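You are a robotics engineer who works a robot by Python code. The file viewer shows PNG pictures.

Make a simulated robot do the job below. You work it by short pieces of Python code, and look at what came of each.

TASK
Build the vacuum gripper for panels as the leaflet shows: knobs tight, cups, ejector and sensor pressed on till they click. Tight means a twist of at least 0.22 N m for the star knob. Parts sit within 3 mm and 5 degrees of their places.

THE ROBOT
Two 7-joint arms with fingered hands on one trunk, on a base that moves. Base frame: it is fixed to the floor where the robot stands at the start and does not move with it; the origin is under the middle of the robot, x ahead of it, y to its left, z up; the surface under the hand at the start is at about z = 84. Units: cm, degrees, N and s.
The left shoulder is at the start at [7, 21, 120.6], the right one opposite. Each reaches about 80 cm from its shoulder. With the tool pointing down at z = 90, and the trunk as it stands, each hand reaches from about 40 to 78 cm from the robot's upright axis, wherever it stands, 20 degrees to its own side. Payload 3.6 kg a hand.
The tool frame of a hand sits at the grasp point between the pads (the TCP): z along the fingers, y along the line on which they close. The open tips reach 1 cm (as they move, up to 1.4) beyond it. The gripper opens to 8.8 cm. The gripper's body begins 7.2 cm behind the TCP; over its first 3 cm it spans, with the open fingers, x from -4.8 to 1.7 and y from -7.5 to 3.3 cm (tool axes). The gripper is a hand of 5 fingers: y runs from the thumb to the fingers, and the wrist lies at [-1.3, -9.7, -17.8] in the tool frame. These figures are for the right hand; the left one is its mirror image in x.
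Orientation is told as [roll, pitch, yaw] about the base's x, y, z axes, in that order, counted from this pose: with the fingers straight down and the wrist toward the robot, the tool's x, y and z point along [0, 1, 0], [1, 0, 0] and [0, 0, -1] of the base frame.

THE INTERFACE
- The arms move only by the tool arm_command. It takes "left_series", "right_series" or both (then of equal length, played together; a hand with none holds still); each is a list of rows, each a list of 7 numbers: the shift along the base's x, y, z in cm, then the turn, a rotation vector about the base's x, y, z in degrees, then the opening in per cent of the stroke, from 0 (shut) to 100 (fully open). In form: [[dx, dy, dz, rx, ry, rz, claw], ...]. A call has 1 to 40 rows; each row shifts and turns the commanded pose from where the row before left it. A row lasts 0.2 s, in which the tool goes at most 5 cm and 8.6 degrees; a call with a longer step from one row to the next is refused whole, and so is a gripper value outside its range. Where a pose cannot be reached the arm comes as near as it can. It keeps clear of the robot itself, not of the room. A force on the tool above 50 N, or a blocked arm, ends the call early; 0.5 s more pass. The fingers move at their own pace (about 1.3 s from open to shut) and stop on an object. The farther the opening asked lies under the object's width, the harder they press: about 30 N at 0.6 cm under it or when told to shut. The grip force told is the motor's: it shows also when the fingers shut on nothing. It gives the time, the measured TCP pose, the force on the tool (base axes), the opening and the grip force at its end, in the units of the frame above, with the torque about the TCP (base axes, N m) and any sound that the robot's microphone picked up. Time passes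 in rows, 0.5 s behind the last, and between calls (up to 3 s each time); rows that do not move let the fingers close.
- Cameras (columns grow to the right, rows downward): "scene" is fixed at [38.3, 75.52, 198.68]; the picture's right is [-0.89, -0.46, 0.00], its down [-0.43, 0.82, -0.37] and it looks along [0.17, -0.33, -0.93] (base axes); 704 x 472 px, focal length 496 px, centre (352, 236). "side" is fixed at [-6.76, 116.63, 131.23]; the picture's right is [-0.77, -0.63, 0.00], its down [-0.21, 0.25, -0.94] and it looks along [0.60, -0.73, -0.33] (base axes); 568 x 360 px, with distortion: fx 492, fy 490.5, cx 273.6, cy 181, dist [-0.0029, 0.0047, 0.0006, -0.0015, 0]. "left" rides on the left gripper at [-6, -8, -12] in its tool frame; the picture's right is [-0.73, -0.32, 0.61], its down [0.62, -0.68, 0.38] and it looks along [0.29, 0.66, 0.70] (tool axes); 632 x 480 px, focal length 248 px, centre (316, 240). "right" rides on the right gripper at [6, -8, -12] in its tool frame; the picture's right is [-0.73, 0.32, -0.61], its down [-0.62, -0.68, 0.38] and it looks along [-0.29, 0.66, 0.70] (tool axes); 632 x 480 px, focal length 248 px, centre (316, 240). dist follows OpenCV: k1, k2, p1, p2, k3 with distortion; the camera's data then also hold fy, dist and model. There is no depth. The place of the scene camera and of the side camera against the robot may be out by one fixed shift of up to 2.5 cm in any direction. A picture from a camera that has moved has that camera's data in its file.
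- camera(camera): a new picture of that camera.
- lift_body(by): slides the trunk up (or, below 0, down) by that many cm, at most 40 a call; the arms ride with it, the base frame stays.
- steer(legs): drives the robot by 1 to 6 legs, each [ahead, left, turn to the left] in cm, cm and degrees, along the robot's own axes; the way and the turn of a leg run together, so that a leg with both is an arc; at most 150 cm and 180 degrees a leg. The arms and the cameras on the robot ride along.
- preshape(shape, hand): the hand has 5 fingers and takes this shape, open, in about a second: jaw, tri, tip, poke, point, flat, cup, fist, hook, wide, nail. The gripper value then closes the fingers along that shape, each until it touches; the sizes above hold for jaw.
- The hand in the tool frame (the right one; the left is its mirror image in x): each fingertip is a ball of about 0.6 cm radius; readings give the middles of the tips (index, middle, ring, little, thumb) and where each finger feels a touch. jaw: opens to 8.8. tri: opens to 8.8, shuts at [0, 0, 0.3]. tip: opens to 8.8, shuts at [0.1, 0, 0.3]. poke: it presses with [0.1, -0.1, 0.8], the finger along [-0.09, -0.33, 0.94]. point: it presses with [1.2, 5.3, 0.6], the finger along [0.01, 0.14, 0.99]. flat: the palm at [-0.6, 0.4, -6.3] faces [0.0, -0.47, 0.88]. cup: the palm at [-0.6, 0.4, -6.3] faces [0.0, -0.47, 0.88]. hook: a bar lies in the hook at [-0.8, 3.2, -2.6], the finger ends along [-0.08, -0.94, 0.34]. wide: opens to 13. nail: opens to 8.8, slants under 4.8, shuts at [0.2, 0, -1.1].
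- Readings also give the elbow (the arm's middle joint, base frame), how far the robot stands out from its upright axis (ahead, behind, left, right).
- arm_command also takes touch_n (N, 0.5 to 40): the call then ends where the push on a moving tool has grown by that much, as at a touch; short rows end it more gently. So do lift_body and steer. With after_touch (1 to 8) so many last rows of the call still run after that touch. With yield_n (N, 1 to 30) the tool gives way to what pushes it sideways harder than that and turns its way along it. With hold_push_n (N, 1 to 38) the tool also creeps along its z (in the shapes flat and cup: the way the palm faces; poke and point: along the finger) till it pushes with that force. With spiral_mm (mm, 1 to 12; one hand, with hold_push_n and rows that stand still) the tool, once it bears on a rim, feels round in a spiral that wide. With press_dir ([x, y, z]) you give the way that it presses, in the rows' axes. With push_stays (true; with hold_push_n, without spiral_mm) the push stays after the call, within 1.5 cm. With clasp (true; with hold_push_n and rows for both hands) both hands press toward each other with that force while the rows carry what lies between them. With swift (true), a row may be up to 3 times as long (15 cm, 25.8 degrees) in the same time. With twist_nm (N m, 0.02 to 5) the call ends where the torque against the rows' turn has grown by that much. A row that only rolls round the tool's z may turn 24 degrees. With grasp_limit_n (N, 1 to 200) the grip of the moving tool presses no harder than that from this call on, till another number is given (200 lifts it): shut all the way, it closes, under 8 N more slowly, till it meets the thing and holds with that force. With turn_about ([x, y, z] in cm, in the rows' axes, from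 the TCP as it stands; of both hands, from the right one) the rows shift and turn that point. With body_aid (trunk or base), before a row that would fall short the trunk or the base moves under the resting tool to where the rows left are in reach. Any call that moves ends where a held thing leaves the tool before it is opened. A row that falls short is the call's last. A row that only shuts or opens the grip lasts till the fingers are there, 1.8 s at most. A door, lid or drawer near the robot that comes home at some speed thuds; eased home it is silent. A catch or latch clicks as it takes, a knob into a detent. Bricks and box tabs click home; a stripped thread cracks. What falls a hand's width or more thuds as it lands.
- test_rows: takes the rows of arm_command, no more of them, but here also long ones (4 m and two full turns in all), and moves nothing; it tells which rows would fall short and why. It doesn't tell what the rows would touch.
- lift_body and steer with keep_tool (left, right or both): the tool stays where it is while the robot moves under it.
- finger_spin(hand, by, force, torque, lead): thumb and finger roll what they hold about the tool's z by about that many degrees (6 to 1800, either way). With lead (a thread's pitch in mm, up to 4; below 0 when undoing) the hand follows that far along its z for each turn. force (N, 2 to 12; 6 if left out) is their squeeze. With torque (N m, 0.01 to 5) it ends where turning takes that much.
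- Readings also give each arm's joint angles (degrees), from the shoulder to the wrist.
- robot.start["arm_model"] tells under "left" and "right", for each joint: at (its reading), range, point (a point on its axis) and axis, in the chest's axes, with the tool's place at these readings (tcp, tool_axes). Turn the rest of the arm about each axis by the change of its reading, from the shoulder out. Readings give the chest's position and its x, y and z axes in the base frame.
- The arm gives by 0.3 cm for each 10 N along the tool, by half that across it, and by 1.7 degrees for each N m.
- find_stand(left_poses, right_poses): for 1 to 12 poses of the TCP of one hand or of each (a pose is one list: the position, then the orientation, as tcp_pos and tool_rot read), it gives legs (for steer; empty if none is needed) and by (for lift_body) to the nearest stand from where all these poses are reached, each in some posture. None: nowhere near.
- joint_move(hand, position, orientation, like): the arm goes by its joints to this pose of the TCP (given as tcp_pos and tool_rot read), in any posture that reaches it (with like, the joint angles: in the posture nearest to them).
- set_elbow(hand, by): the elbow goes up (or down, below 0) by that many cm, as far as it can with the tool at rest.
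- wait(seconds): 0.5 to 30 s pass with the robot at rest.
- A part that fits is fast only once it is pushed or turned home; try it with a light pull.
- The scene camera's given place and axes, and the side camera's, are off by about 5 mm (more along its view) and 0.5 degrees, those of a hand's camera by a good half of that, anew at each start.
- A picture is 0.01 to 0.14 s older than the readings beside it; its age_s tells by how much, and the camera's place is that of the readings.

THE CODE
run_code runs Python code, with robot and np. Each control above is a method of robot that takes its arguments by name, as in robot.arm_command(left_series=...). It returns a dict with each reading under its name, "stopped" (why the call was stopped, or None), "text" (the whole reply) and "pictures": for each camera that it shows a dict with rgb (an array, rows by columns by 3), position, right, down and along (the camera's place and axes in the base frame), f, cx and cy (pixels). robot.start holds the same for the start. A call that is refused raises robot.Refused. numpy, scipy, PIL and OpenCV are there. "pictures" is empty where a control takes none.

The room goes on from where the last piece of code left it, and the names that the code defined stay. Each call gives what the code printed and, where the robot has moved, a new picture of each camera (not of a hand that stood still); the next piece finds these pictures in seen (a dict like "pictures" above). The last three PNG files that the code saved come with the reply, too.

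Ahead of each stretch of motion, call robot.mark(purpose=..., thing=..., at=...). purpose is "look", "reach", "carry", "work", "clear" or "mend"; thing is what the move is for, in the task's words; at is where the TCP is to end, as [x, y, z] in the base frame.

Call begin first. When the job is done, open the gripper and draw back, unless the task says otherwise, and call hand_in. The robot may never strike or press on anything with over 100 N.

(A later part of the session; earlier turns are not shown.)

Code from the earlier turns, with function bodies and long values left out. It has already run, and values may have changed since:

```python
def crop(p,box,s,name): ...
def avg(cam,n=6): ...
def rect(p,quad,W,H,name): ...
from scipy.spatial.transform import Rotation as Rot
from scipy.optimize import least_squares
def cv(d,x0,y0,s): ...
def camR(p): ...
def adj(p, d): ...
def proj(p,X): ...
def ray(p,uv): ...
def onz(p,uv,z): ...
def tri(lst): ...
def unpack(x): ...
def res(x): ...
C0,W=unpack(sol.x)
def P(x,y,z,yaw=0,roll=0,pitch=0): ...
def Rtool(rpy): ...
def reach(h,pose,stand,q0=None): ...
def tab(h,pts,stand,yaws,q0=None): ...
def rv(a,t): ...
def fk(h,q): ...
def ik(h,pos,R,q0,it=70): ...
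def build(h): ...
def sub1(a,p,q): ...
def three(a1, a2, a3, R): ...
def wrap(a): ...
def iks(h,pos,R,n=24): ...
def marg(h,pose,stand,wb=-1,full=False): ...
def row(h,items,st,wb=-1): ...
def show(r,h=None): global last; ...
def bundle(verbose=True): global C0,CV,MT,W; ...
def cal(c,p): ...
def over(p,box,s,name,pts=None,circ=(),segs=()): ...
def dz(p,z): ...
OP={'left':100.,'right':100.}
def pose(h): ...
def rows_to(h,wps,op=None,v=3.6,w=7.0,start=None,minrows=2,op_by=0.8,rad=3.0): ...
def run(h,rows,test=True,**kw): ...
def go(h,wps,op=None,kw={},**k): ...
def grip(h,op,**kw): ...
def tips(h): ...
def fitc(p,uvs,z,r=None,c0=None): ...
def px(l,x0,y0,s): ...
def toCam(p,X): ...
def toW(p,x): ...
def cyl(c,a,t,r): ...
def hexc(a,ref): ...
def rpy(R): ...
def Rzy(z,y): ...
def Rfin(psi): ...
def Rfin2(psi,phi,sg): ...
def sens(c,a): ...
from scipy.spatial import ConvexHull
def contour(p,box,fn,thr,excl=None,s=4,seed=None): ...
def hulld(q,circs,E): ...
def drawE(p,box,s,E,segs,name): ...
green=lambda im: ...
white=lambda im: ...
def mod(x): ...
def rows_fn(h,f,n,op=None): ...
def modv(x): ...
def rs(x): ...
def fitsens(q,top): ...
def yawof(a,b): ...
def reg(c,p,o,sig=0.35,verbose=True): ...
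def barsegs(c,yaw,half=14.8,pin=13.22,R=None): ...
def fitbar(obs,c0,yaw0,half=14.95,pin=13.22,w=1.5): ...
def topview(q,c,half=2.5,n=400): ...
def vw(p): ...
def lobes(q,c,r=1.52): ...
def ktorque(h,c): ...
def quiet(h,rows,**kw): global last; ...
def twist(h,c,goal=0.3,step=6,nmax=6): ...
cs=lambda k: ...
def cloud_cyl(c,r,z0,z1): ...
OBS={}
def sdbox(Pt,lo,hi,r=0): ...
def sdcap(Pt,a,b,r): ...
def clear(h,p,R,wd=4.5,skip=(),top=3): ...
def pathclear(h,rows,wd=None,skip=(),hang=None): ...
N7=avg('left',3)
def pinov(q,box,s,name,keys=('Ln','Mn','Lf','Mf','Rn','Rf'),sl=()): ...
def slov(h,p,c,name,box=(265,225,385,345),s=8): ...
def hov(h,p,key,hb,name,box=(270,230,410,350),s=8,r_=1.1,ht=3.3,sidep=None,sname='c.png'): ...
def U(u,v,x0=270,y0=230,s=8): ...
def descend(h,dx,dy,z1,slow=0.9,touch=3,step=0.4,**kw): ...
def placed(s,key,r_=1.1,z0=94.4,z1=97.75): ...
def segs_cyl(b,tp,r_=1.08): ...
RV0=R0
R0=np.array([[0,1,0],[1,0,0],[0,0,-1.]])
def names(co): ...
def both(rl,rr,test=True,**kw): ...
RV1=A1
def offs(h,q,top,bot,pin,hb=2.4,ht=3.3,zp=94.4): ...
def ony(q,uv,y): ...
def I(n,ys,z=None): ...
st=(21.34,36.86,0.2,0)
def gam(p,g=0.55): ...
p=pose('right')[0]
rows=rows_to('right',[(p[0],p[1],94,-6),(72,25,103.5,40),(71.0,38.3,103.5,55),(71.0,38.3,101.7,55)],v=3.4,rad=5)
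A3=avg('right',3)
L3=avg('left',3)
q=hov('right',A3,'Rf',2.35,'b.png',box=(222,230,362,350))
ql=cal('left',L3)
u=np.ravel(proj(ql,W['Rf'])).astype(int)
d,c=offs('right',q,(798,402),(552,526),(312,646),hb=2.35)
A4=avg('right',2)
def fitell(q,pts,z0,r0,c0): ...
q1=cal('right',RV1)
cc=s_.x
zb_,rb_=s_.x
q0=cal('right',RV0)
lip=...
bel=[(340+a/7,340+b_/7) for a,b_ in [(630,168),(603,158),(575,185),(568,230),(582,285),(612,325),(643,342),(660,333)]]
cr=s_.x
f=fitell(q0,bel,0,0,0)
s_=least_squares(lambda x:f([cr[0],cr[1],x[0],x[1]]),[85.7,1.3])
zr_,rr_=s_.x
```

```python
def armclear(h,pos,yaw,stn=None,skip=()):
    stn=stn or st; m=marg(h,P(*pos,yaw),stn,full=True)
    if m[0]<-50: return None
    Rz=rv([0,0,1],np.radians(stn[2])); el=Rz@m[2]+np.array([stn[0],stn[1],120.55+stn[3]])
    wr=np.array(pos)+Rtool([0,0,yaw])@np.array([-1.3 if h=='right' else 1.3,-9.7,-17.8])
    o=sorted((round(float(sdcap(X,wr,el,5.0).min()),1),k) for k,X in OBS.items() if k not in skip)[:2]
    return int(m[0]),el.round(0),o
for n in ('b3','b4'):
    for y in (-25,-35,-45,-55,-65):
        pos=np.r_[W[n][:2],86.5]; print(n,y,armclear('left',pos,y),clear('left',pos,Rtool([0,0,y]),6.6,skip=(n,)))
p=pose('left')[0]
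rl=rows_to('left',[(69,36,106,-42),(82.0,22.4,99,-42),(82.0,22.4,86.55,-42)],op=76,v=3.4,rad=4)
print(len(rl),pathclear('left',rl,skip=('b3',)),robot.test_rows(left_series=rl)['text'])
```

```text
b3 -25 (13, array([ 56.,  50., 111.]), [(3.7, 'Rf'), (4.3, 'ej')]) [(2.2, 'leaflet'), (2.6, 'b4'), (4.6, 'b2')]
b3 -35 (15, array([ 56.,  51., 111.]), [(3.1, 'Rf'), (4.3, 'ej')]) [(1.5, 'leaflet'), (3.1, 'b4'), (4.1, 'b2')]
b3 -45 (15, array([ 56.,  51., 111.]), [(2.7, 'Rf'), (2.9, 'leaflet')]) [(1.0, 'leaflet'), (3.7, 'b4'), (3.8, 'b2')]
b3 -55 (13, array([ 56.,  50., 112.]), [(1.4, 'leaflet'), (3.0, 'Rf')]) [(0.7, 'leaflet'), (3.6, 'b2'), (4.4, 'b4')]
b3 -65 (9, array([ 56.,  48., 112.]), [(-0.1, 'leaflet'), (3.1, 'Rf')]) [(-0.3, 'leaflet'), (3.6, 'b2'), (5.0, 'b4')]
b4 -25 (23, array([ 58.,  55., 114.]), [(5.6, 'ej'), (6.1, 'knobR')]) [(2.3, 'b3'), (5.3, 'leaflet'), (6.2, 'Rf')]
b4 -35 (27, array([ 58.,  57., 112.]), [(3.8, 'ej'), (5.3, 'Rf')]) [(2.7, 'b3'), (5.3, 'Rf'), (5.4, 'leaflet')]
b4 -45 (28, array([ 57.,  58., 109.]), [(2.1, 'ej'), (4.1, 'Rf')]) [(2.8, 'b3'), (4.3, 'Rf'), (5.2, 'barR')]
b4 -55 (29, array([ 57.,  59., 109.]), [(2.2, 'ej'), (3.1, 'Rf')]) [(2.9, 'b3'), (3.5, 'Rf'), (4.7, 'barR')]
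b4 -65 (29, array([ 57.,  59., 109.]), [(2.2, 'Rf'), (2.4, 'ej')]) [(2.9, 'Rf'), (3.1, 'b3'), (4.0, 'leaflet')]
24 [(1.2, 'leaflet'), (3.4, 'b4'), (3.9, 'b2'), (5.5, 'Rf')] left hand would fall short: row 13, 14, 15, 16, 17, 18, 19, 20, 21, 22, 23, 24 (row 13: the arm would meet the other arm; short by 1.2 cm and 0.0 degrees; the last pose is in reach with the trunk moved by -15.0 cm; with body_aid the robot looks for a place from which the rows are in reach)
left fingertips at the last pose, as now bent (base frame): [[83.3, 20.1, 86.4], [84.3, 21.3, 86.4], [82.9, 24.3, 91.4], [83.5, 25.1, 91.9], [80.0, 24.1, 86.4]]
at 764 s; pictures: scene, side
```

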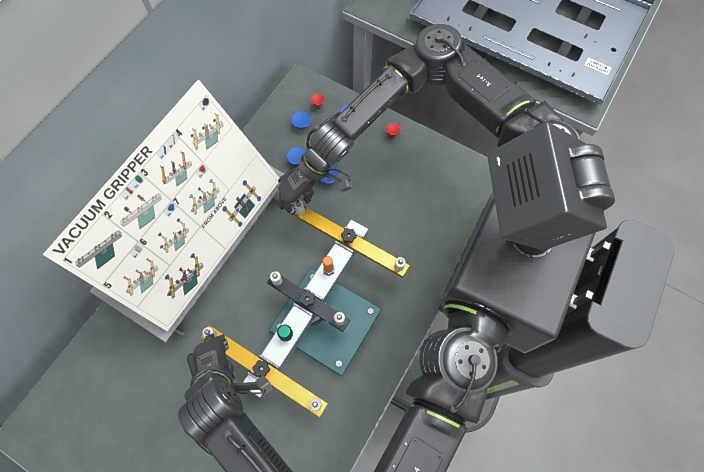

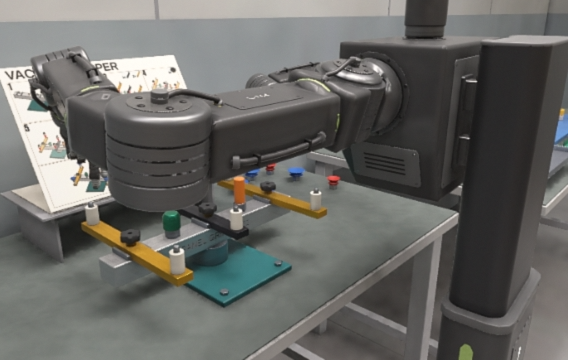

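```python
robot.mark(purpose='clear',thing='sleeve',at=[71.2,38.3,103])
r=grip('right',42)
p=pose('right')[0]
rr=rows_to('right',[(p[0],p[1],103.5,54),(73,0,101,25)],op=76,v=3.8,rad=4)
rl=[[0,0,0,0,0,0,OP['left']]]*3+rows_to('left',[(69,38,107,-32),(82.0,22.4,102,-30),(82.0,22.4,92,-30)],op=76,v=3.4,rad=4)
print(len(rr),len(rl),pathclear('right',rr),pathclear('left',rl,skip=('b3',)))
robot.mark(purpose='reach',thing='blue cup',at=[82.0,22.4,86.55])
r=both(rl,rr); print(r['left_elbow'],r['right_elbow'])
B1=avg('left',3); q=cal('left',B1)
over(q,(290,220,450,380),6,'a.png',circ=[(np.r_[W['b3'][:2],87.15],2.5),(np.r_[W['b3'][:2],85.65],1.95),(np.r_[W['b3'][:2],84],1.1)])
```

```text
t 765.6 stopped: None
  right [71.21, 38.34, 96.77] [0.0, -0.2, 54.9] F [0.1, -0.7, -0.1] T [0.03, -0.01, -0.03] w 3.57 g 0.1 q [85.1, 31.9, -94.4, 105.7, 68.7, -49.7, 25.9]
  > right joints allow a turn about the tool's z of: [140.0, -90.0]
15 26 [(0.6, 'Rf'), (2.0, 'barR'), (4.6, 'leaflet'), (12.8, 'b1')] [(3.0, 'leaflet'), (5.1, 'b4'), (6.3, 'b2'), (6.5, 'Rf')]
t 772.1 stopped: None
  left [81.8, 22.43, 91.98] [0.3, -0.1, -30.1] F [0.6, -0.5, 0.2] T [0.0, 0.02, -0.01] w 6.69 g 0.1 q [79.0, -4.9, -93.3, 57.2, 57.3, -52.3, 42.6]
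  right [72.97, 0.08, 100.93] [0.4, 0.0, 25.3] F [-0.3, 0.9, -0.8] T [0.02, -0.03, 0.02] w 6.96 g 0.0 q [91.7, 80.2, -94.5, 102.6, 92.1, -50.0, -3.6]
  > left joints allow a turn about the tool's z of: [50.0, -50.0]
  > right joints allow a turn about the tool's z of: [60.0, -60.0]
[57.96, 52.58, 114.36] [36.74, -13.82, 120.36]
at 772 s; pictures: scene, right, left, side, a.png
```

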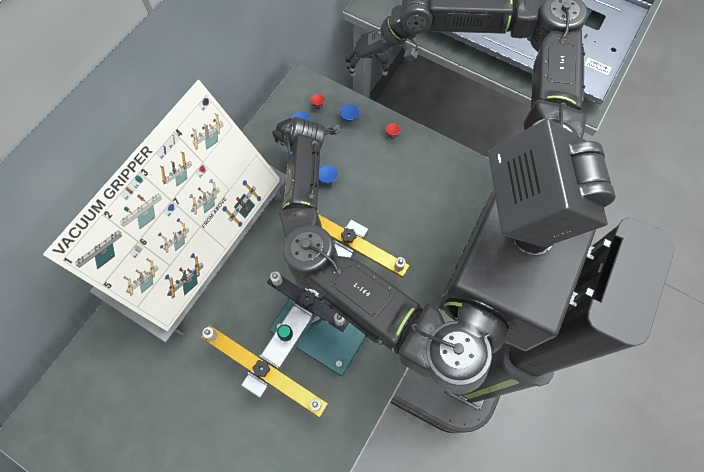

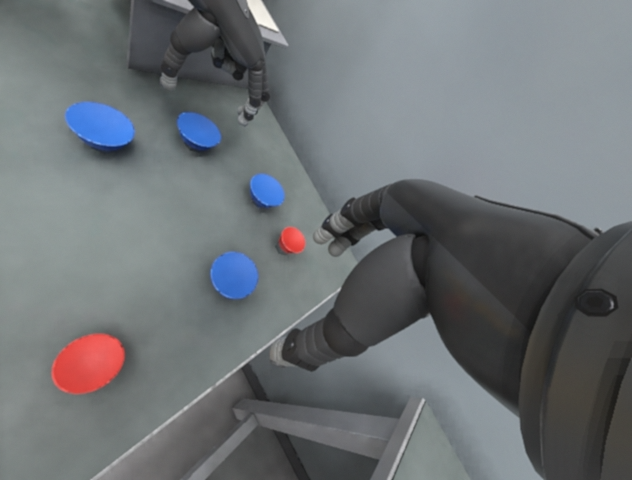

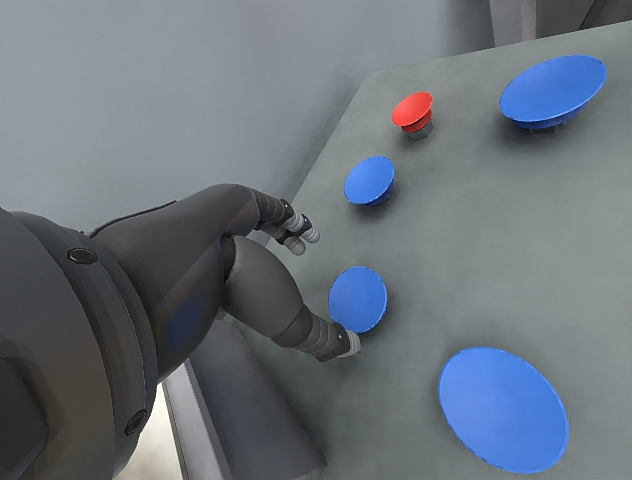

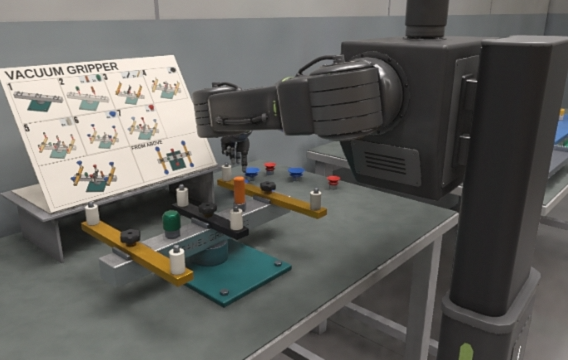

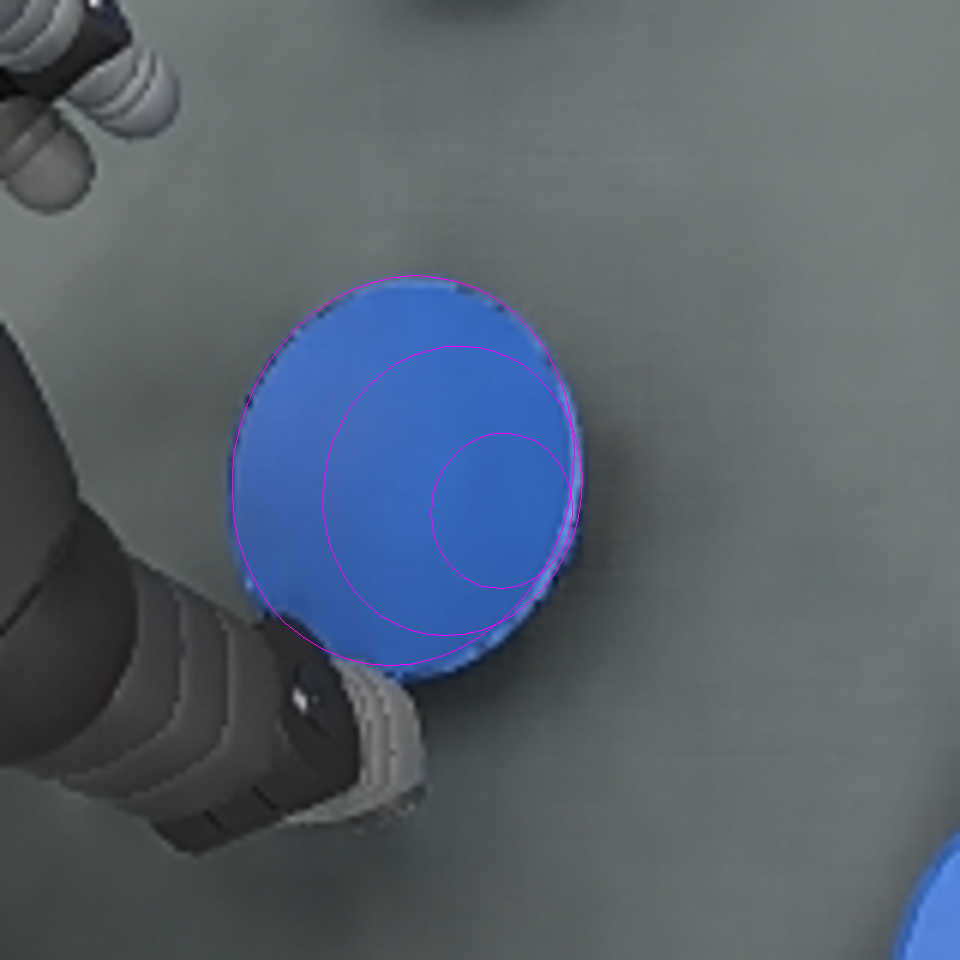

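```python
def lipfit(q,c0,r_,col='b',free=False,frac=0.62,name=None,pad=14,fixr=True,zsig=None):
    """fit the lip circle; edge points are found along rays in the picture"""
    c0=np.array(c0,float); im=q['rgb'].astype(np.float32)
    ch=im[...,2]-im[...,0] if col=='b' else im[...,0]-im[...,2]
    from scipy.ndimage import map_coordinates
    ring=proj(q,cyl(c0,[0,0,1],0,r_))[:-1]; uc=np.ravel(proj(q,c0)); ring=np.vstack([ring,(ring+np.roll(ring,1,0))/2])
    Ep=[]
    for e in ring:
        dv=e-uc; L=np.linalg.norm(dv); dv/=L; s=np.arange(max(2,L-10),L+10,.1); pts=uc+s[:,None]*dv
        v=map_coordinates(ch,[pts[:,1]-.5,pts[:,0]-.5],order=1); br=map_coordinates(im.mean(2),[pts[:,1]-.5,pts[:,0]-.5],order=1)
        v0=np.median(v[:25])
        if v0<45: continue
        i=np.argmax(v<v0*frac)
        if i<15 or i>len(s)-25: continue
        Ep.append([*pts[i],br[min(i+25,len(s)-1)],v[min(i+25,len(s)-1)]/v0])
    Ep=np.array(Ep); E_=Ep[:,:2]
    def mk(x): 
        a=np.array([x[3],x[4],1.]); return cyl(x[:3],a,0,x[5])
    def res(x):
        eq=ConvexHull(proj(q,mk(x))).equations; d=(E_@eq[:,:2].T+eq[:,2]).max(1)
        pri=[(x[2]-c0[2])/(zsig or (0.15 if free else .002)),x[3]/(0.3 if free else 1e-4),x[4]/(0.3 if free else 1e-4),(x[5]-r_)/(.002 if fixr else 1)]
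        return np.r_[d/.3,pri]
    x=np.r_[c0,0,0,r_]
    for fs in (4,1.5,1): x=least_squares(res,x,loss='cauchy',f_scale=fs).x
    rr_=res(x)[:-4]*.3; print('lip',x[:3].round(2),'tilt deg',np.degrees(x[3:5]).round(1),'r %.2f'%x[5],'inl',int((abs(rr_)<.6).sum()),'/',len(rr_))
    if name:
        box=(int(ring[:,0].min()-pad),int(ring[:,1].min()-pad),int(ring[:,0].max()+pad),int(ring[:,1].max()+pad)); drawE(q,box,7,E_,[mk(x)],name)
    return x
for n in ('b3','b4','b2','b1'):
    x_=lipfit(q,np.r_[W[n][:2],87.15],2.55,fixr=False,name='a.png' if n=='b3' else None)
    if n=='b3': cb=x_
RV5=avg('right',3); qr=cal('right',RV5)
for n in ('b3','b4','b2','b1'): lipfit(qr,np.r_[W[n][:2],87.15],2.55,fixr=False)
for n in ('r1','r2'): lipfit(qr,np.r_[W[n][:2],87.15],1.8,col='r',fixr=False)
print(q['position']-pose('left')[0], pose('left')[0])
```

```text
lip [82.02 22.52 87.15] tilt deg [-0.  0.] r 2.55 inl 82 / 96
lip [72.36 23.49 87.15] tilt deg [0. 0.] r 2.56 inl 96 / 96
lip [86.55 12.45 87.15] tilt deg [-0.  0.] r 2.54 inl 92 / 96
lip [76.16  4.27 87.15] tilt deg [0. 0.] r 2.56 inl 89 / 96
lip [82.14 22.2  87.15] tilt deg [-0. -0.] r 2.58 inl 85 / 96
lip [72.42 23.21 87.15] tilt deg [ 0. -0.] r 2.58 inl 95 / 96
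lip [86.67 12.07 87.15] tilt deg [-0. -0.] r 2.57 inl 84 / 96
lip [76.2   3.84 87.15] tilt deg [-0. -0.] r 2.57 inl 96 / 96
lip [85.86  4.28 87.15] tilt deg [-0. -0.] r 1.85 inl 79 / 96
lip [63.53  3.24 87.15] tilt deg [-0.  0.] r 1.88 inl 95 / 96
[-10.31  -1.05  12.08] [81.8  22.43 91.98]
at 772 s; pictures: a.png
```

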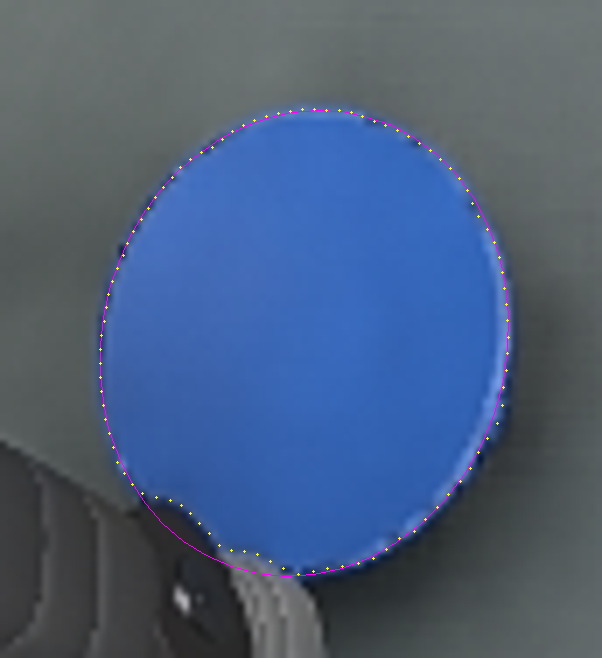

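```python
MNT={}
for h in ('left','right'):
    s0=robot.start; p_=s0['pictures'][h]; Rt=Rtool(s0[h+'_tool_rot']); MNT[h]=(Rt.T@(np.array(p_['position'])-np.array(s0[h+'_tcp_pos'])),camR(p_)@Rt); print(h,MNT[h][0],MNT[h][1].round(3))
def toolof(h,p):
    Rt=camR(p).T@MNT[h][1]; return np.array(p['position'])-Rt@MNT[h][0],Rt
print(toolof('left',B1)[0],pose('left')[0],toolof('right',RV5)[0],pose('right')[0])
t=toolof('left',B1)[0]; d=np.r_[cb[:2],86.55]-t; print(d)
assert np.linalg.norm(d[:2])<0.6
p=pose('left')[0]
r=go('left',[(*(p+[d[0],d[1],-2.5]),-30),(*(p+d),-30)],op=72,v=1.6,rad=1.2,kw=dict(touch_n=4)); print(r['left_elbow']); tips('left')
B2=avg('left',3); q=cal('left',B2); RV6=avg('right',3)
x_=lipfit(q,cb[:3],2.55,name='a.png'); print(x_[:3]-toolof('left',B2)[0])
crop(RV6,(150,70,290,170),8,'b.png')
```

```text
left [ -5.93  -7.9  -11.97] [[-0.73 -0.32  0.61]
 [ 0.62 -0.68  0.39]
 [ 0.29  0.66  0.69]]
right [  6.01  -8.08 -11.87] [[-0.72  0.32 -0.61]
 [-0.63 -0.68  0.38]
 [-0.29  0.66  0.69]]
[81.77 22.4  92.04] [81.8  22.43 91.98] [ 73.18  -0.05 100.93] [ 72.97   0.08 100.93]
[ 0.25  0.13 -5.49]
t 775.0 stopped: None
  left [82.2, 22.58, 86.62] [-0.1, 0.2, -30.1] F [-0.3, 0.1, -0.6] T [0.0, -0.01, 0.02] w 6.47 g 0.1 q [73.1, -7.5, -94.2, 49.3, 55.4, -46.6, 39.7]
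  > left joints allow a turn about the tool's z of: [30.0, -40.0]
[56.84, 51.26, 111.49]
  tips [[-0.73, 3.78, 0.31], [0.63, 3.75, 0.34], [2.13, -0.62, -4.73], [3.1, -0.73, -5.18], [0.02, -3.94, 0.22]] []
lip [82.   22.45 87.15] tilt deg [-0.  0.] r 2.55 inl 49 / 71
[-0.1  -0.08  0.52]
at 775 s; pictures: scene, left, side, a.png, b.png
```

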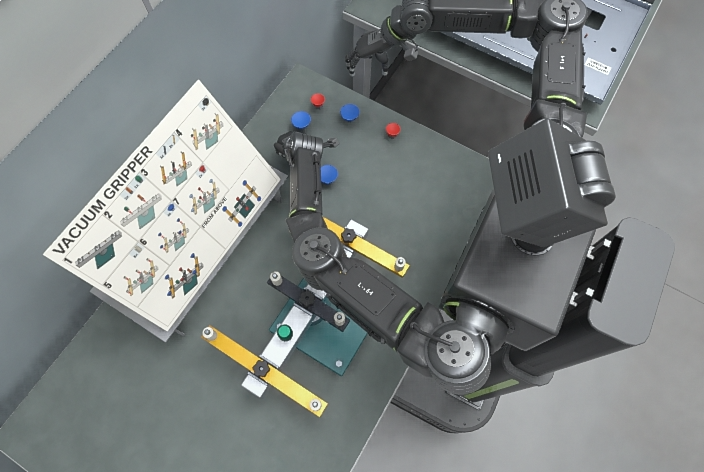

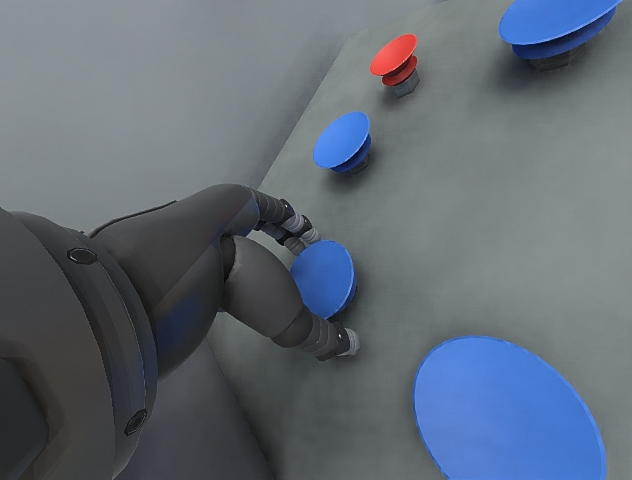

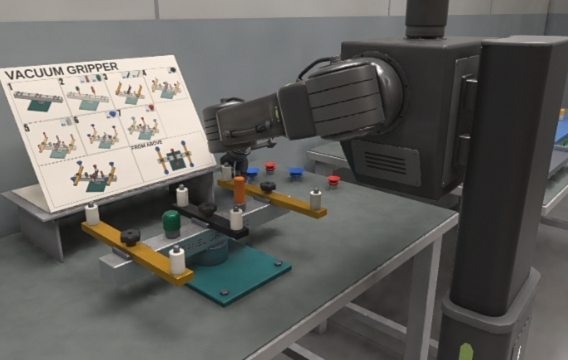

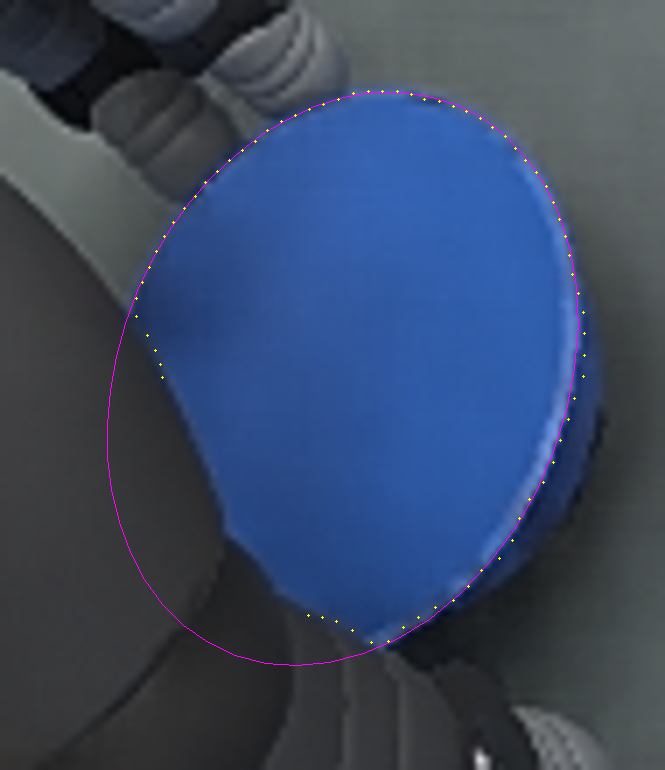

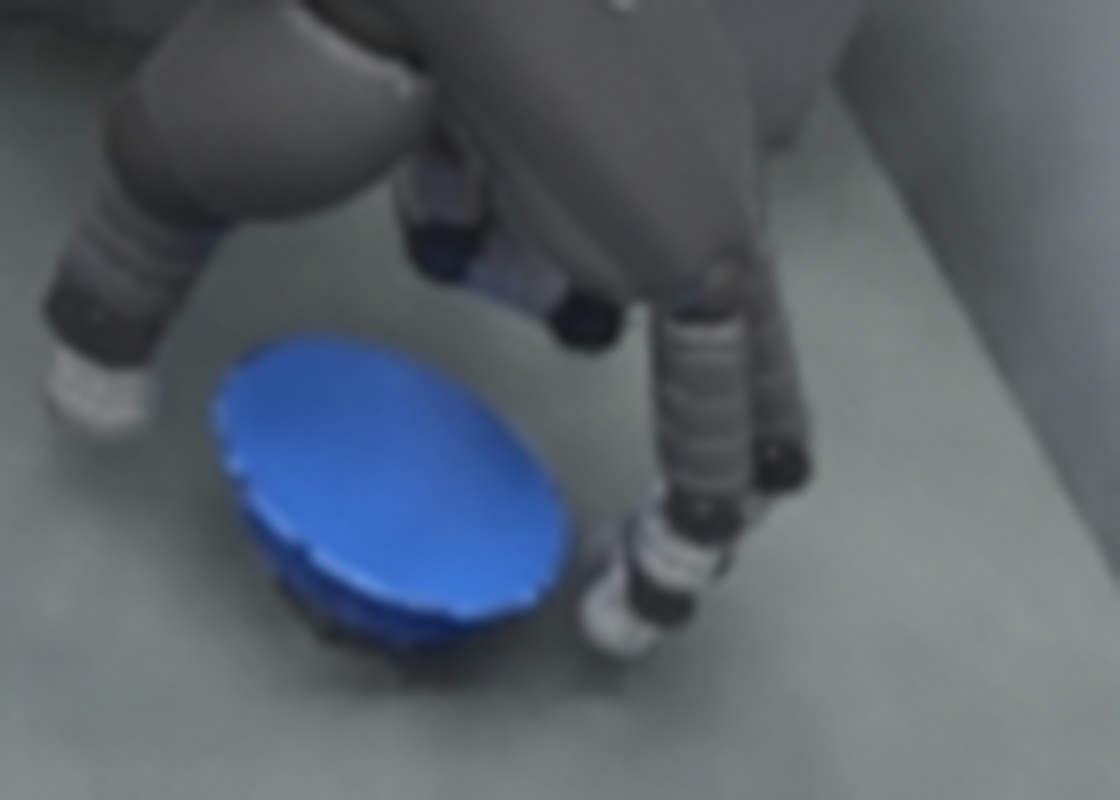

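```python
r=run('left',[[-0.1,-0.07,0,0,0,0,66],[0,0,0,0,0,0,0]],test=False,grasp_limit_n=8); tips('left')
B3=avg('left',3); q=cal('left',B3); RV7=avg('right',3)
x_=lipfit(q,cb[:3],2.55,name='a.png',free=True); print(x_[:3]-toolof('left',B3)[0])
lipfit(cal('right',RV7),cb[:3],2.57,free=True)
crop(RV7,(150,70,290,170),8,'b.png')
```

```text
t 776.8 stopped: None
  left [82.04, 22.45, 86.67] [-0.1, 0.2, -30.1] F [-0.4, 0.3, 0.0] T [0.04, -0.01, -0.02] w 3.86 g 8.1 q [73.0, -7.6, -94.2, 49.3, 55.1, -46.6, 40.0]
  > left joints allow a turn about the tool's z of: [30.0, -40.0]
  tips [[-0.72, 2.31, 0.24], [0.67, 2.52, 0.39], [2.11, -0.62, -4.92], [3.03, -0.77, -5.39], [-0.1, -2.39, 0.26]] [('left_touch', [[-0.62, 2.12, -0.23], [0.61, 2.12, 0.04], None, None, [-0.07, -2.07, -0.23]])]
lip [82.3  22.49 87.09] tilt deg [2.8 0.6] r 2.55 inl 47 / 60
[0.52 0.1  0.51]
lip [82.5  22.65 87.16] tilt deg [ 5.2 -0.5] r 2.57 inl 58 / 96
at 777 s; pictures: scene, left, side, a.png, b.png
```

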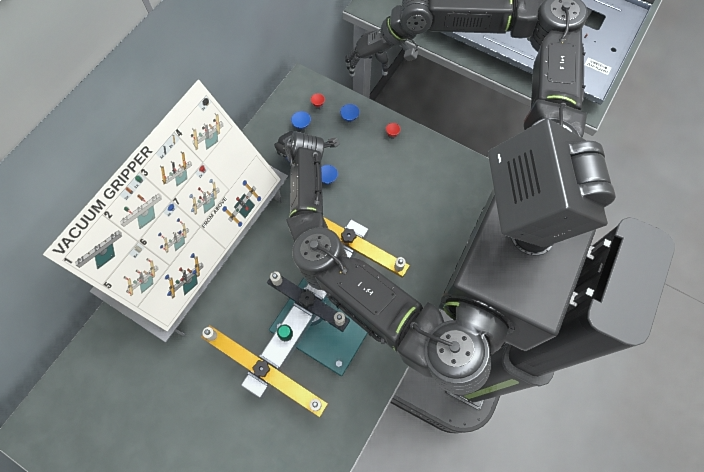

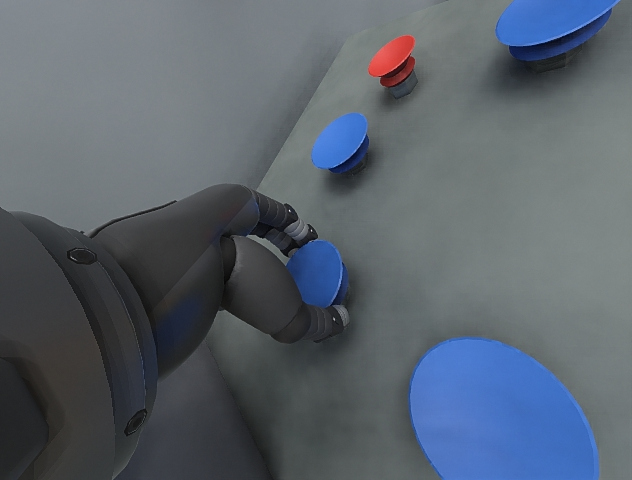

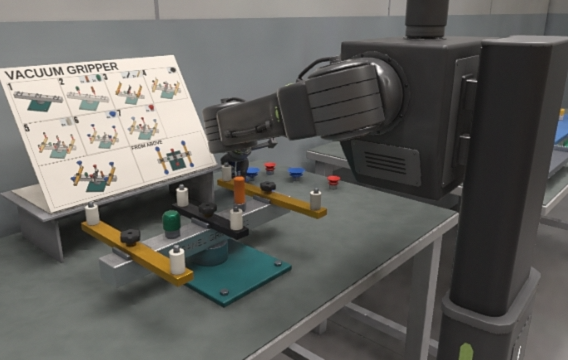

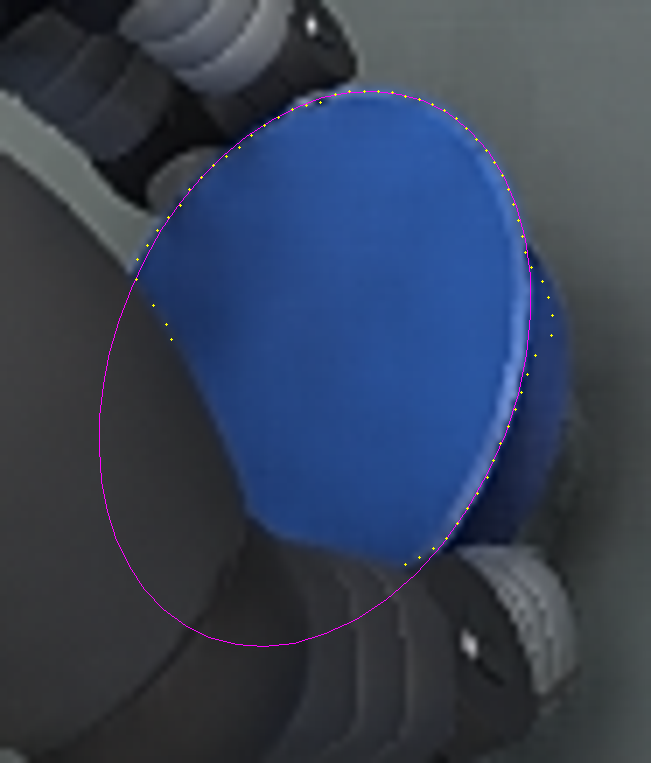

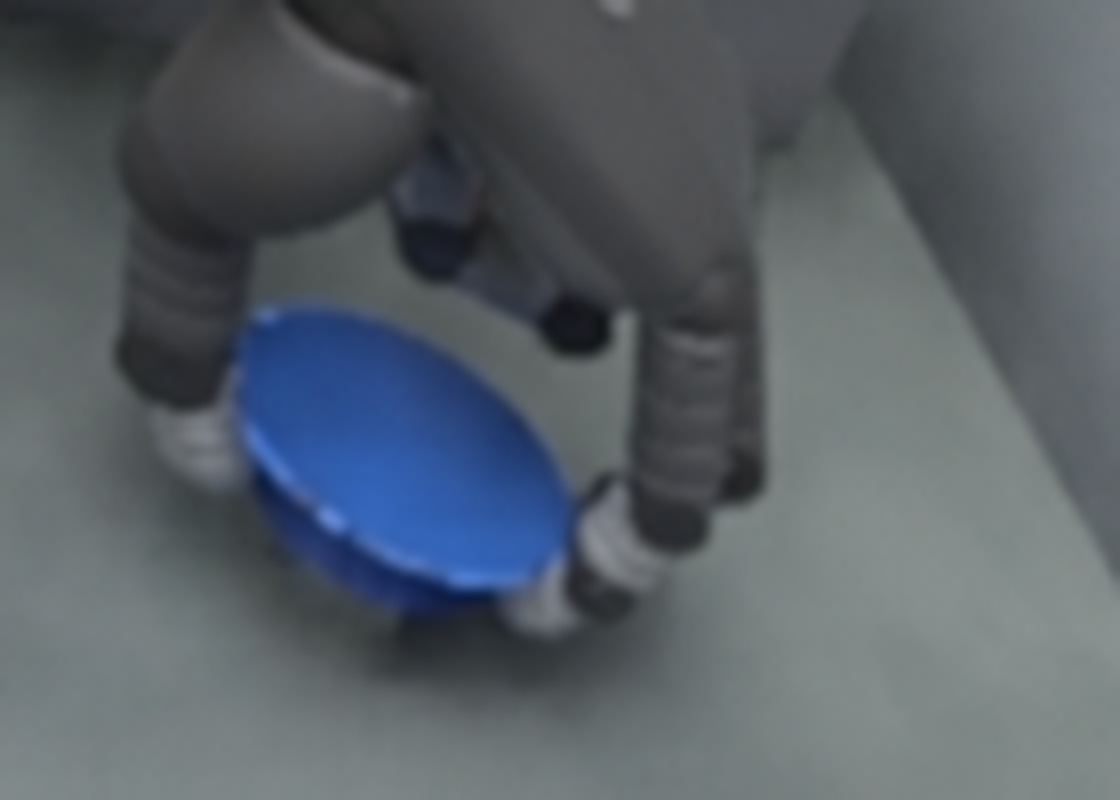

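```python
x1=lipfit(q,cb[:3]+[0,0,.5],2.55,name='a.png',free=True,zsig=2,frac=.7); print(x1[:3]-toolof('left',B3)[0])
x2=lipfit(cal('right',RV7),np.array([82.14,22.2,87.65]),2.57,free=True,zsig=2,name='b.png',frac=.7)
x3=lipfit(cal('right',RV6),np.array([82.14,22.2,87.15]),2.57,free=True,zsig=2,frac=.7)
x4=lipfit(cal('left',B2),cb[:3],2.55,free=True,zsig=2,frac=.7); print(x4[:3]-toolof('left',B2)[0])
qa=q; qb=cal('right',RV7); print(tri([(qa,np.ravel(proj(qa,x1[:3]))),(qb,np.ravel(proj(qb,x2[:3])))]), tri([(cal('left',B2),np.ravel(proj(cal('left',B2),x4[:3]))),(cal('right',RV6),np.ravel(proj(cal('right',RV6),x3[:3])))]))
```

```text
lip [82.33 22.5  87.09] tilt deg [ 3.  -0.4] r 2.55 inl 48 / 58
[0.55 0.11 0.5 ]
lip [82.69 22.84 86.94] tilt deg [ 5.8 -0.1] r 2.57 inl 64 / 96
lip [82.52 22.64 86.57] tilt deg [ 0.2 -0.7] r 2.57 inl 95 / 96
lip [82.4  22.41 86.64] tilt deg [-2.4  0.9] r 2.55 inl 57 / 71
[ 0.3  -0.12  0.  ]
[82.32 22.5  87.26] [82.28 22.4  86.83]
at 777 s; pictures: a.png, b.png
```

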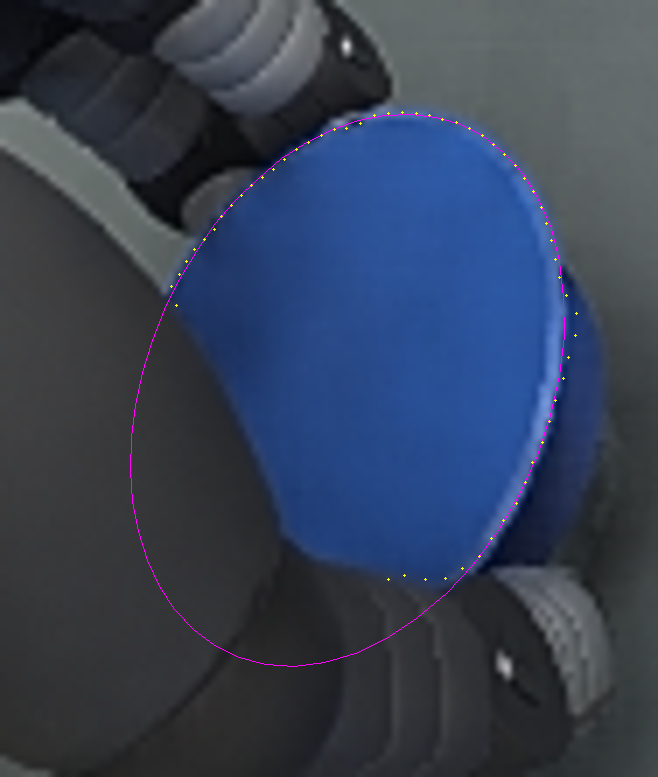

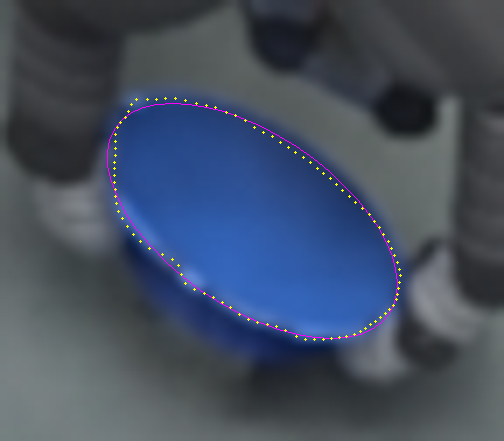

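```python
def rpy_of(R): return Rot.from_matrix(R@R0.T).as_euler('xyz',degrees=True)
def level(h,n,yaw):
    """hand orientation that makes the held axis n (base frame, now) upright, with the given yaw"""
    R=pose(h)[1]; n=np.array(n,float); n/=np.linalg.norm(n); ax=np.cross(n,[0,0,1]); R2=Rot.from_rotvec(ax).as_matrix()@R
    e=rpy_of(R2); e[2]=yaw; return e
OBS.pop('b3',None)
e=level('left',[np.tan(np.radians(4.5)),0,1],-32); print(e)
robot.mark(purpose='carry',thing='blue cup',at=[73.08,72.13,99.9])
p=pose('left')[0]
rows=rows_to('left',[(p[0],p[1],101,-30),(70,36,105.5,e),(73.0,72.1,104.5,e),(73.0,72.1,101.6,e)],v=3.4,rad=5)
print(len(rows),pathclear('left',rows,wd=4.5,hang=(1.0,2.0)))
r=run('left',rows,grasp_limit_n=10); tips('left')
B4=avg('left',3); S4=avg('side',5); q=cal('left',B4); t=toolof('left',B4)[0]
x1=lipfit(q,t+[0,0,.95],2.55,free=True,zsig=.1,frac=.7); print(x1[:3]-t)
def cupsegs(x,rb=1.95,rl=None):
    a=np.array([x[3],x[4],1.]); return [cyl(x[:3],a,0,x[5]),cyl(x[:3],a,-1.5,rb),cyl(x[:3],a,-3.15,1.1)]
def pinsegs(c): return [cyl(np.r_[c[:2],94.4],[0,0,1],0,1.1),cyl(np.r_[c[:2],97.7],[0,0,1],0,1.1),cyl(np.r_[c[:2],98.4],[0,0,1],0,.5)]
over(gam(q,.75),(270,225,410,345),8,'a.png',segs=cupsegs(x1)+pinsegs(W['Lf']))
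def sideov(S,key,segs,name,s=16):
    qs=dict(C0['side']); qs['rgb']=S['rgb']; u=np.ravel(proj(qs,W[key])).astype(int); over(qs,(u[0]-28,u[1]-34,u[0]+28,u[1]+26),s,name,segs=segs)
sideov(S4,'Lf',cupsegs(x1)+pinsegs(W['Lf']),'b.png'); sideov(S4,'Lf',[],'c.png')
```

```text
[  2.16  -3.69 -32.  ]
24 [(0.6, 'held-Lf'), (1.9, 'leaflet'), (2.6, 'Lf'), (3.7, 'b4')]
t 782.9 stopped: None
  left [73.07, 72.07, 101.64] [1.8, -3.7, -31.9] F [0.4, 0.1, 1.2] T [0.0, 0.02, 0.03] w 3.43 g 7.7 q [83.5, 80.1, -85.0, 105.0, 92.7, -48.1, -9.4]
  > left joints allow a turn about the tool's z of: [60.0, -70.0]
  tips [[-0.8, 2.1, 0.27], [0.7, 2.13, 0.26], [2.04, -0.39, -5.45], [3.02, -0.52, -5.93], [-0.01, -2.46, 0.19]] [('left_touch', [[-0.7, 1.73, -0.04], [0.6, 1.9, 0.06], None, None, [-0.03, -2.1, -0.35]])]
lip [ 74.58  71.99 100.94] tilt deg [-6.1  2.6] r 2.55 inl 43 / 62
[ 1.64 -0.01 -0.67]
at 783 s; pictures: scene, left, side, a.png, b.png, c.png
```

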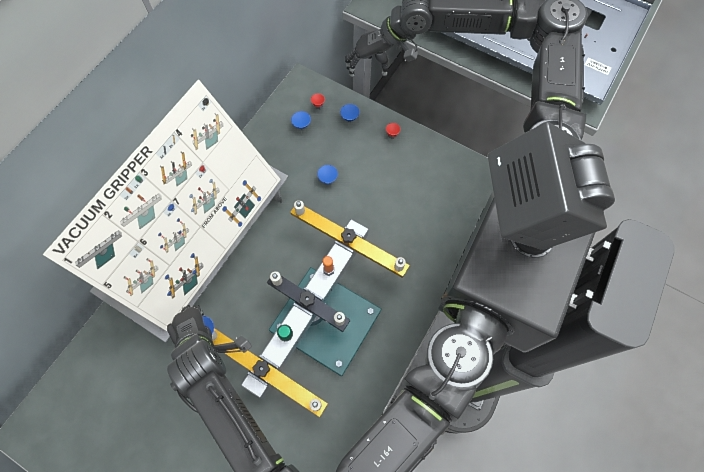

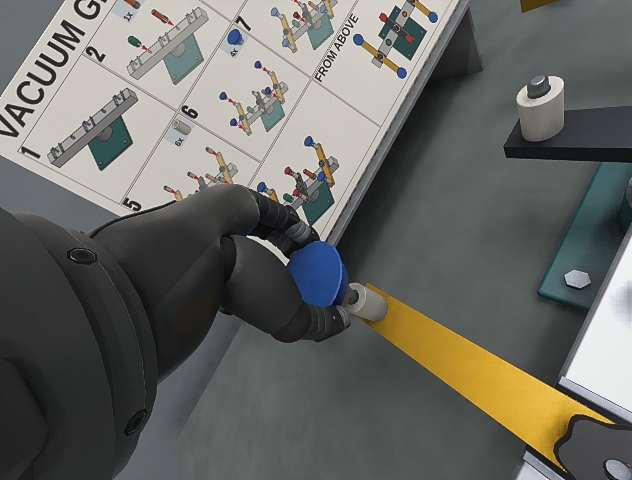

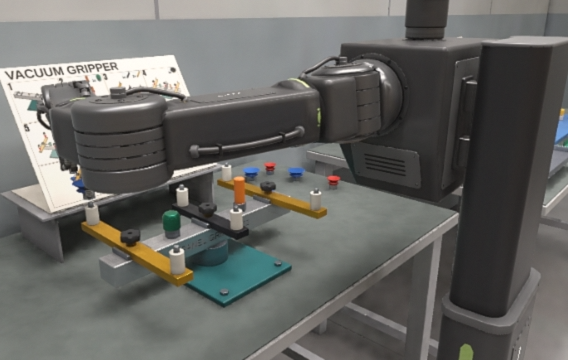

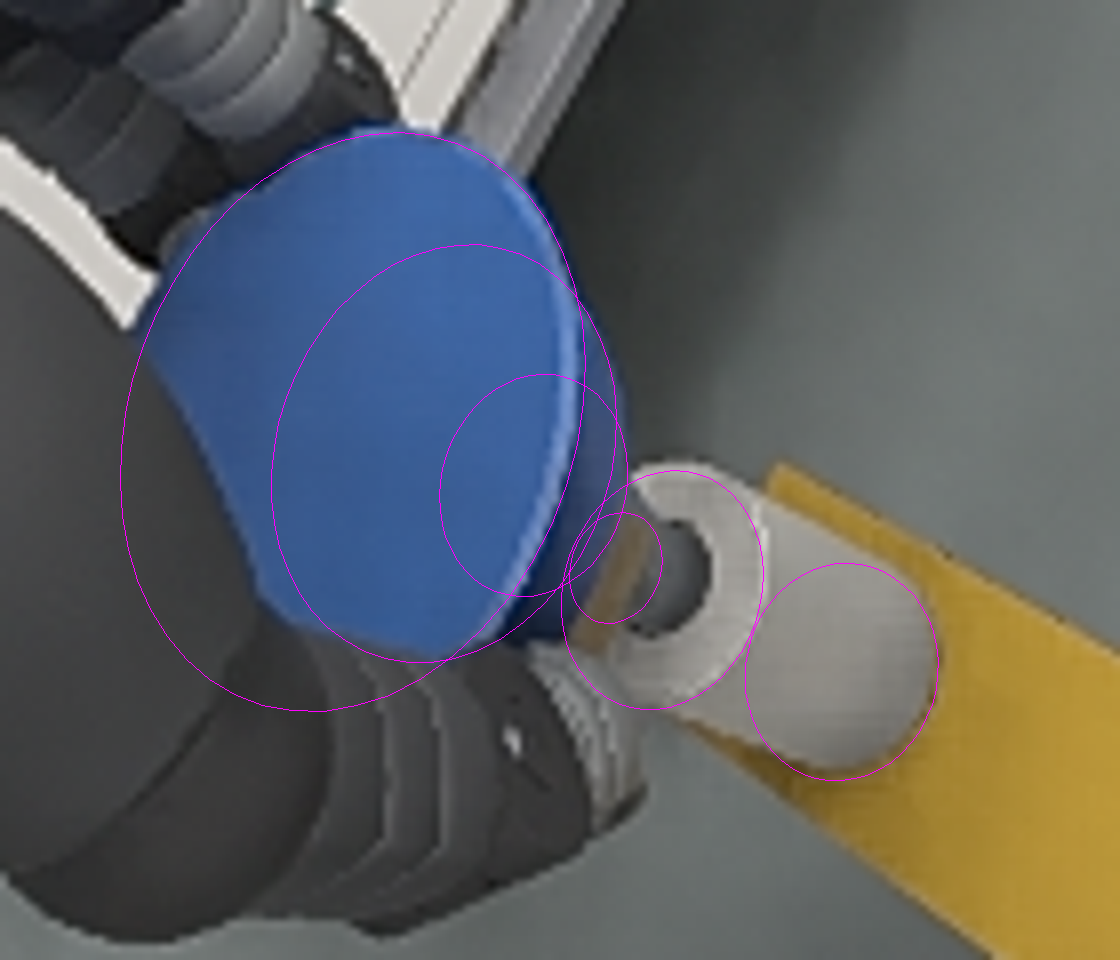

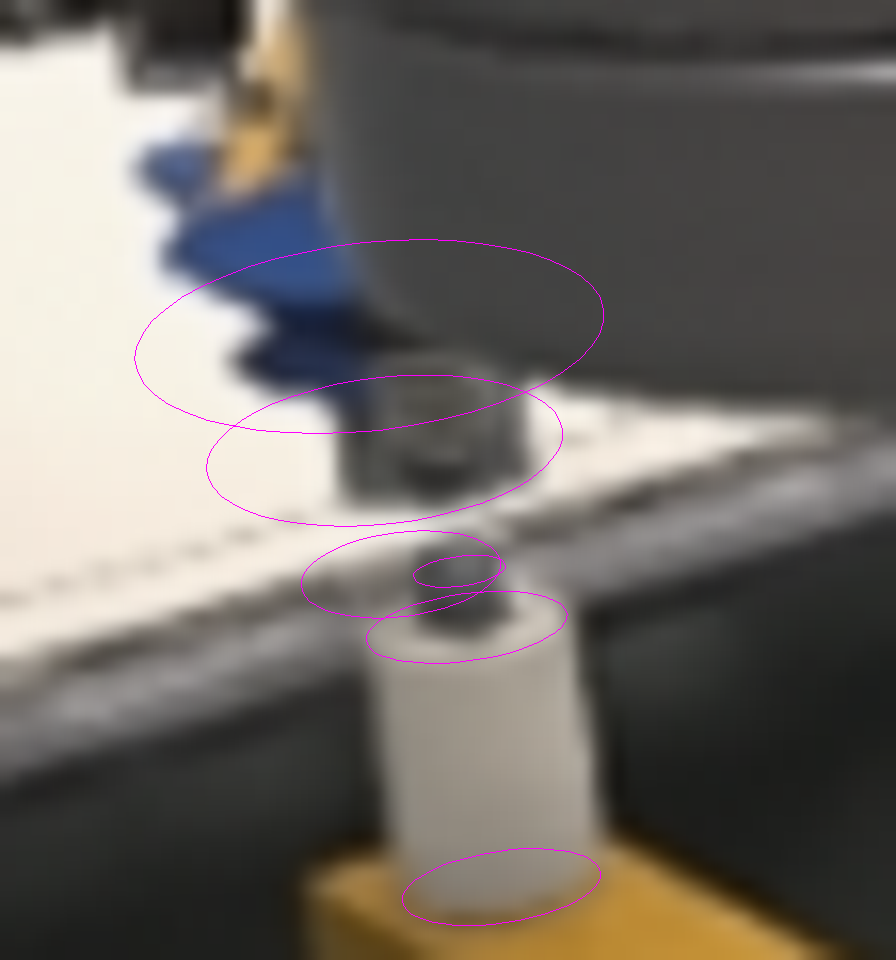

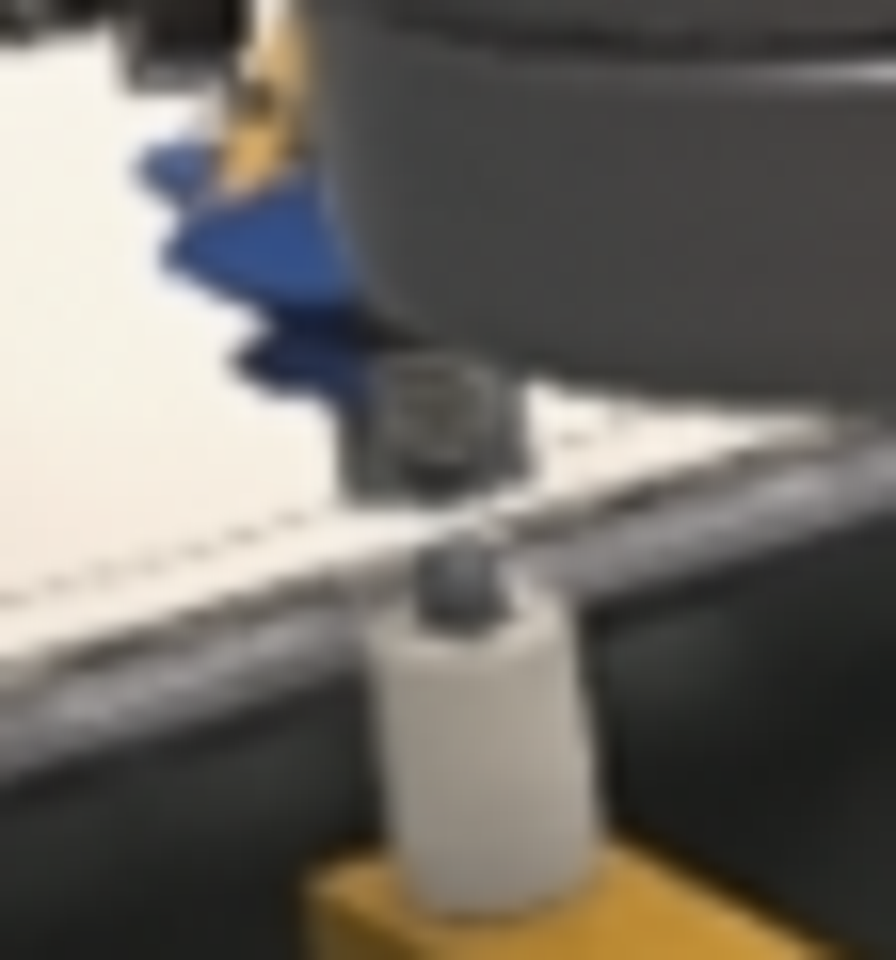

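```python
def cdist(q,ring,E_):
    eq=ConvexHull(proj(q,ring)).equations; E_=np.atleast_2d(E_); return (E_@eq[:,:2].T+eq[:,2]).max(1)
CUP=dict(b=[(0,2.55),(-1.47,2.0),(-3.15,1.05)],r=[(0,1.85),(-1.5,1.42),(-3.15,1.05)])
def cuprings(x,col='b'):
    a=np.array([x[3],x[4],1.]); return [cyl(x[:3],a,t_,r_) for t_,r_ in CUP[col]]
def cupfit(obs,x0,col='b',zsig=.15):
    """obs: list of (camera, ring index, points, sigma px)"""
    def res(x):
        R_=cuprings(x,col); return np.r_[np.concatenate([cdist(q_,R_[i],np.array(E_,float))/s_ for q_,i,E_,s_ in obs]),(x[2]-x0[2])/zsig,(x[3:5]-x0[3:5])/.15]
    s=least_squares(res,x0); x=s.x; a=np.array([x[3],x[4],1.]); a/=np.linalg.norm(a); b=x[:3]-3.15*a
    print('lip',x[:3],'tilt',np.degrees(x[3:5]),'base',b,'res',s.fun.round(1)); return x,b
def PX(l,x0,y0,s): return [(x0+a/s,y0+b/s) for a,b in l]
qs=dict(C0['side']); qs['rgb']=S4['rgb']; us=np.ravel(proj(qs,W['Lf'])).astype(int); sx,sy=us[0]-28+0*0,us[1]-34
SP=lambda l:PX([(a-8,b) for a,b in l],sx,sy,16)
obs=[(q,0,PX([(132,325),(165,268),(330,145),(400,128),(470,145),(530,195),(568,280),(580,370),(565,470),(532,560),(490,630)],270,225,8),.4),
     (q,1,PX([(600,320),(622,400),(618,470),(598,540),(562,610)],270,225,8),.5),
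     (q,2,PX([(655,540),(632,600)],270,225,8),1.0),
     (qs,0,SP([(160,255)]),.5),(qs,1,SP([(228,362)]),.5),(qs,2,SP([(340,480),(532,462),(400,505)]),.4)]
x,b=cupfit(obs,np.r_[t+[0,0,.95],0,0])
c=onz(q,U(660,578,270,225),97.7); print('pin',c,'corr',(c-b)[:2],'t',t)
over(gam(q,.75),(270,225,410,345),8,'a.png',segs=cuprings(x)+pinsegs(c))
sideov(S4,'Lf',cuprings(x)+pinsegs(c),'b.png')
```

```text
lip [ 73.08  72.19 102.56] tilt [-0.78 -2.06] base [73.13 72.3  99.41] res [-2.1 -0.8 -1.3  0.4  0.2 -0.1 -0.4  0.6  0.7  1.3  1.5  2.4 -0.  -1.8 -3.1 -3.9  2.   1.   2.   1.8  2.2  1.8 -3.   0.  -0.1 -0.2]
pin [73.11 72.05 97.7 ] corr [-0.02 -0.25] t [ 72.94  71.99 101.61]
at 783 s; pictures: a.png, b.png
```

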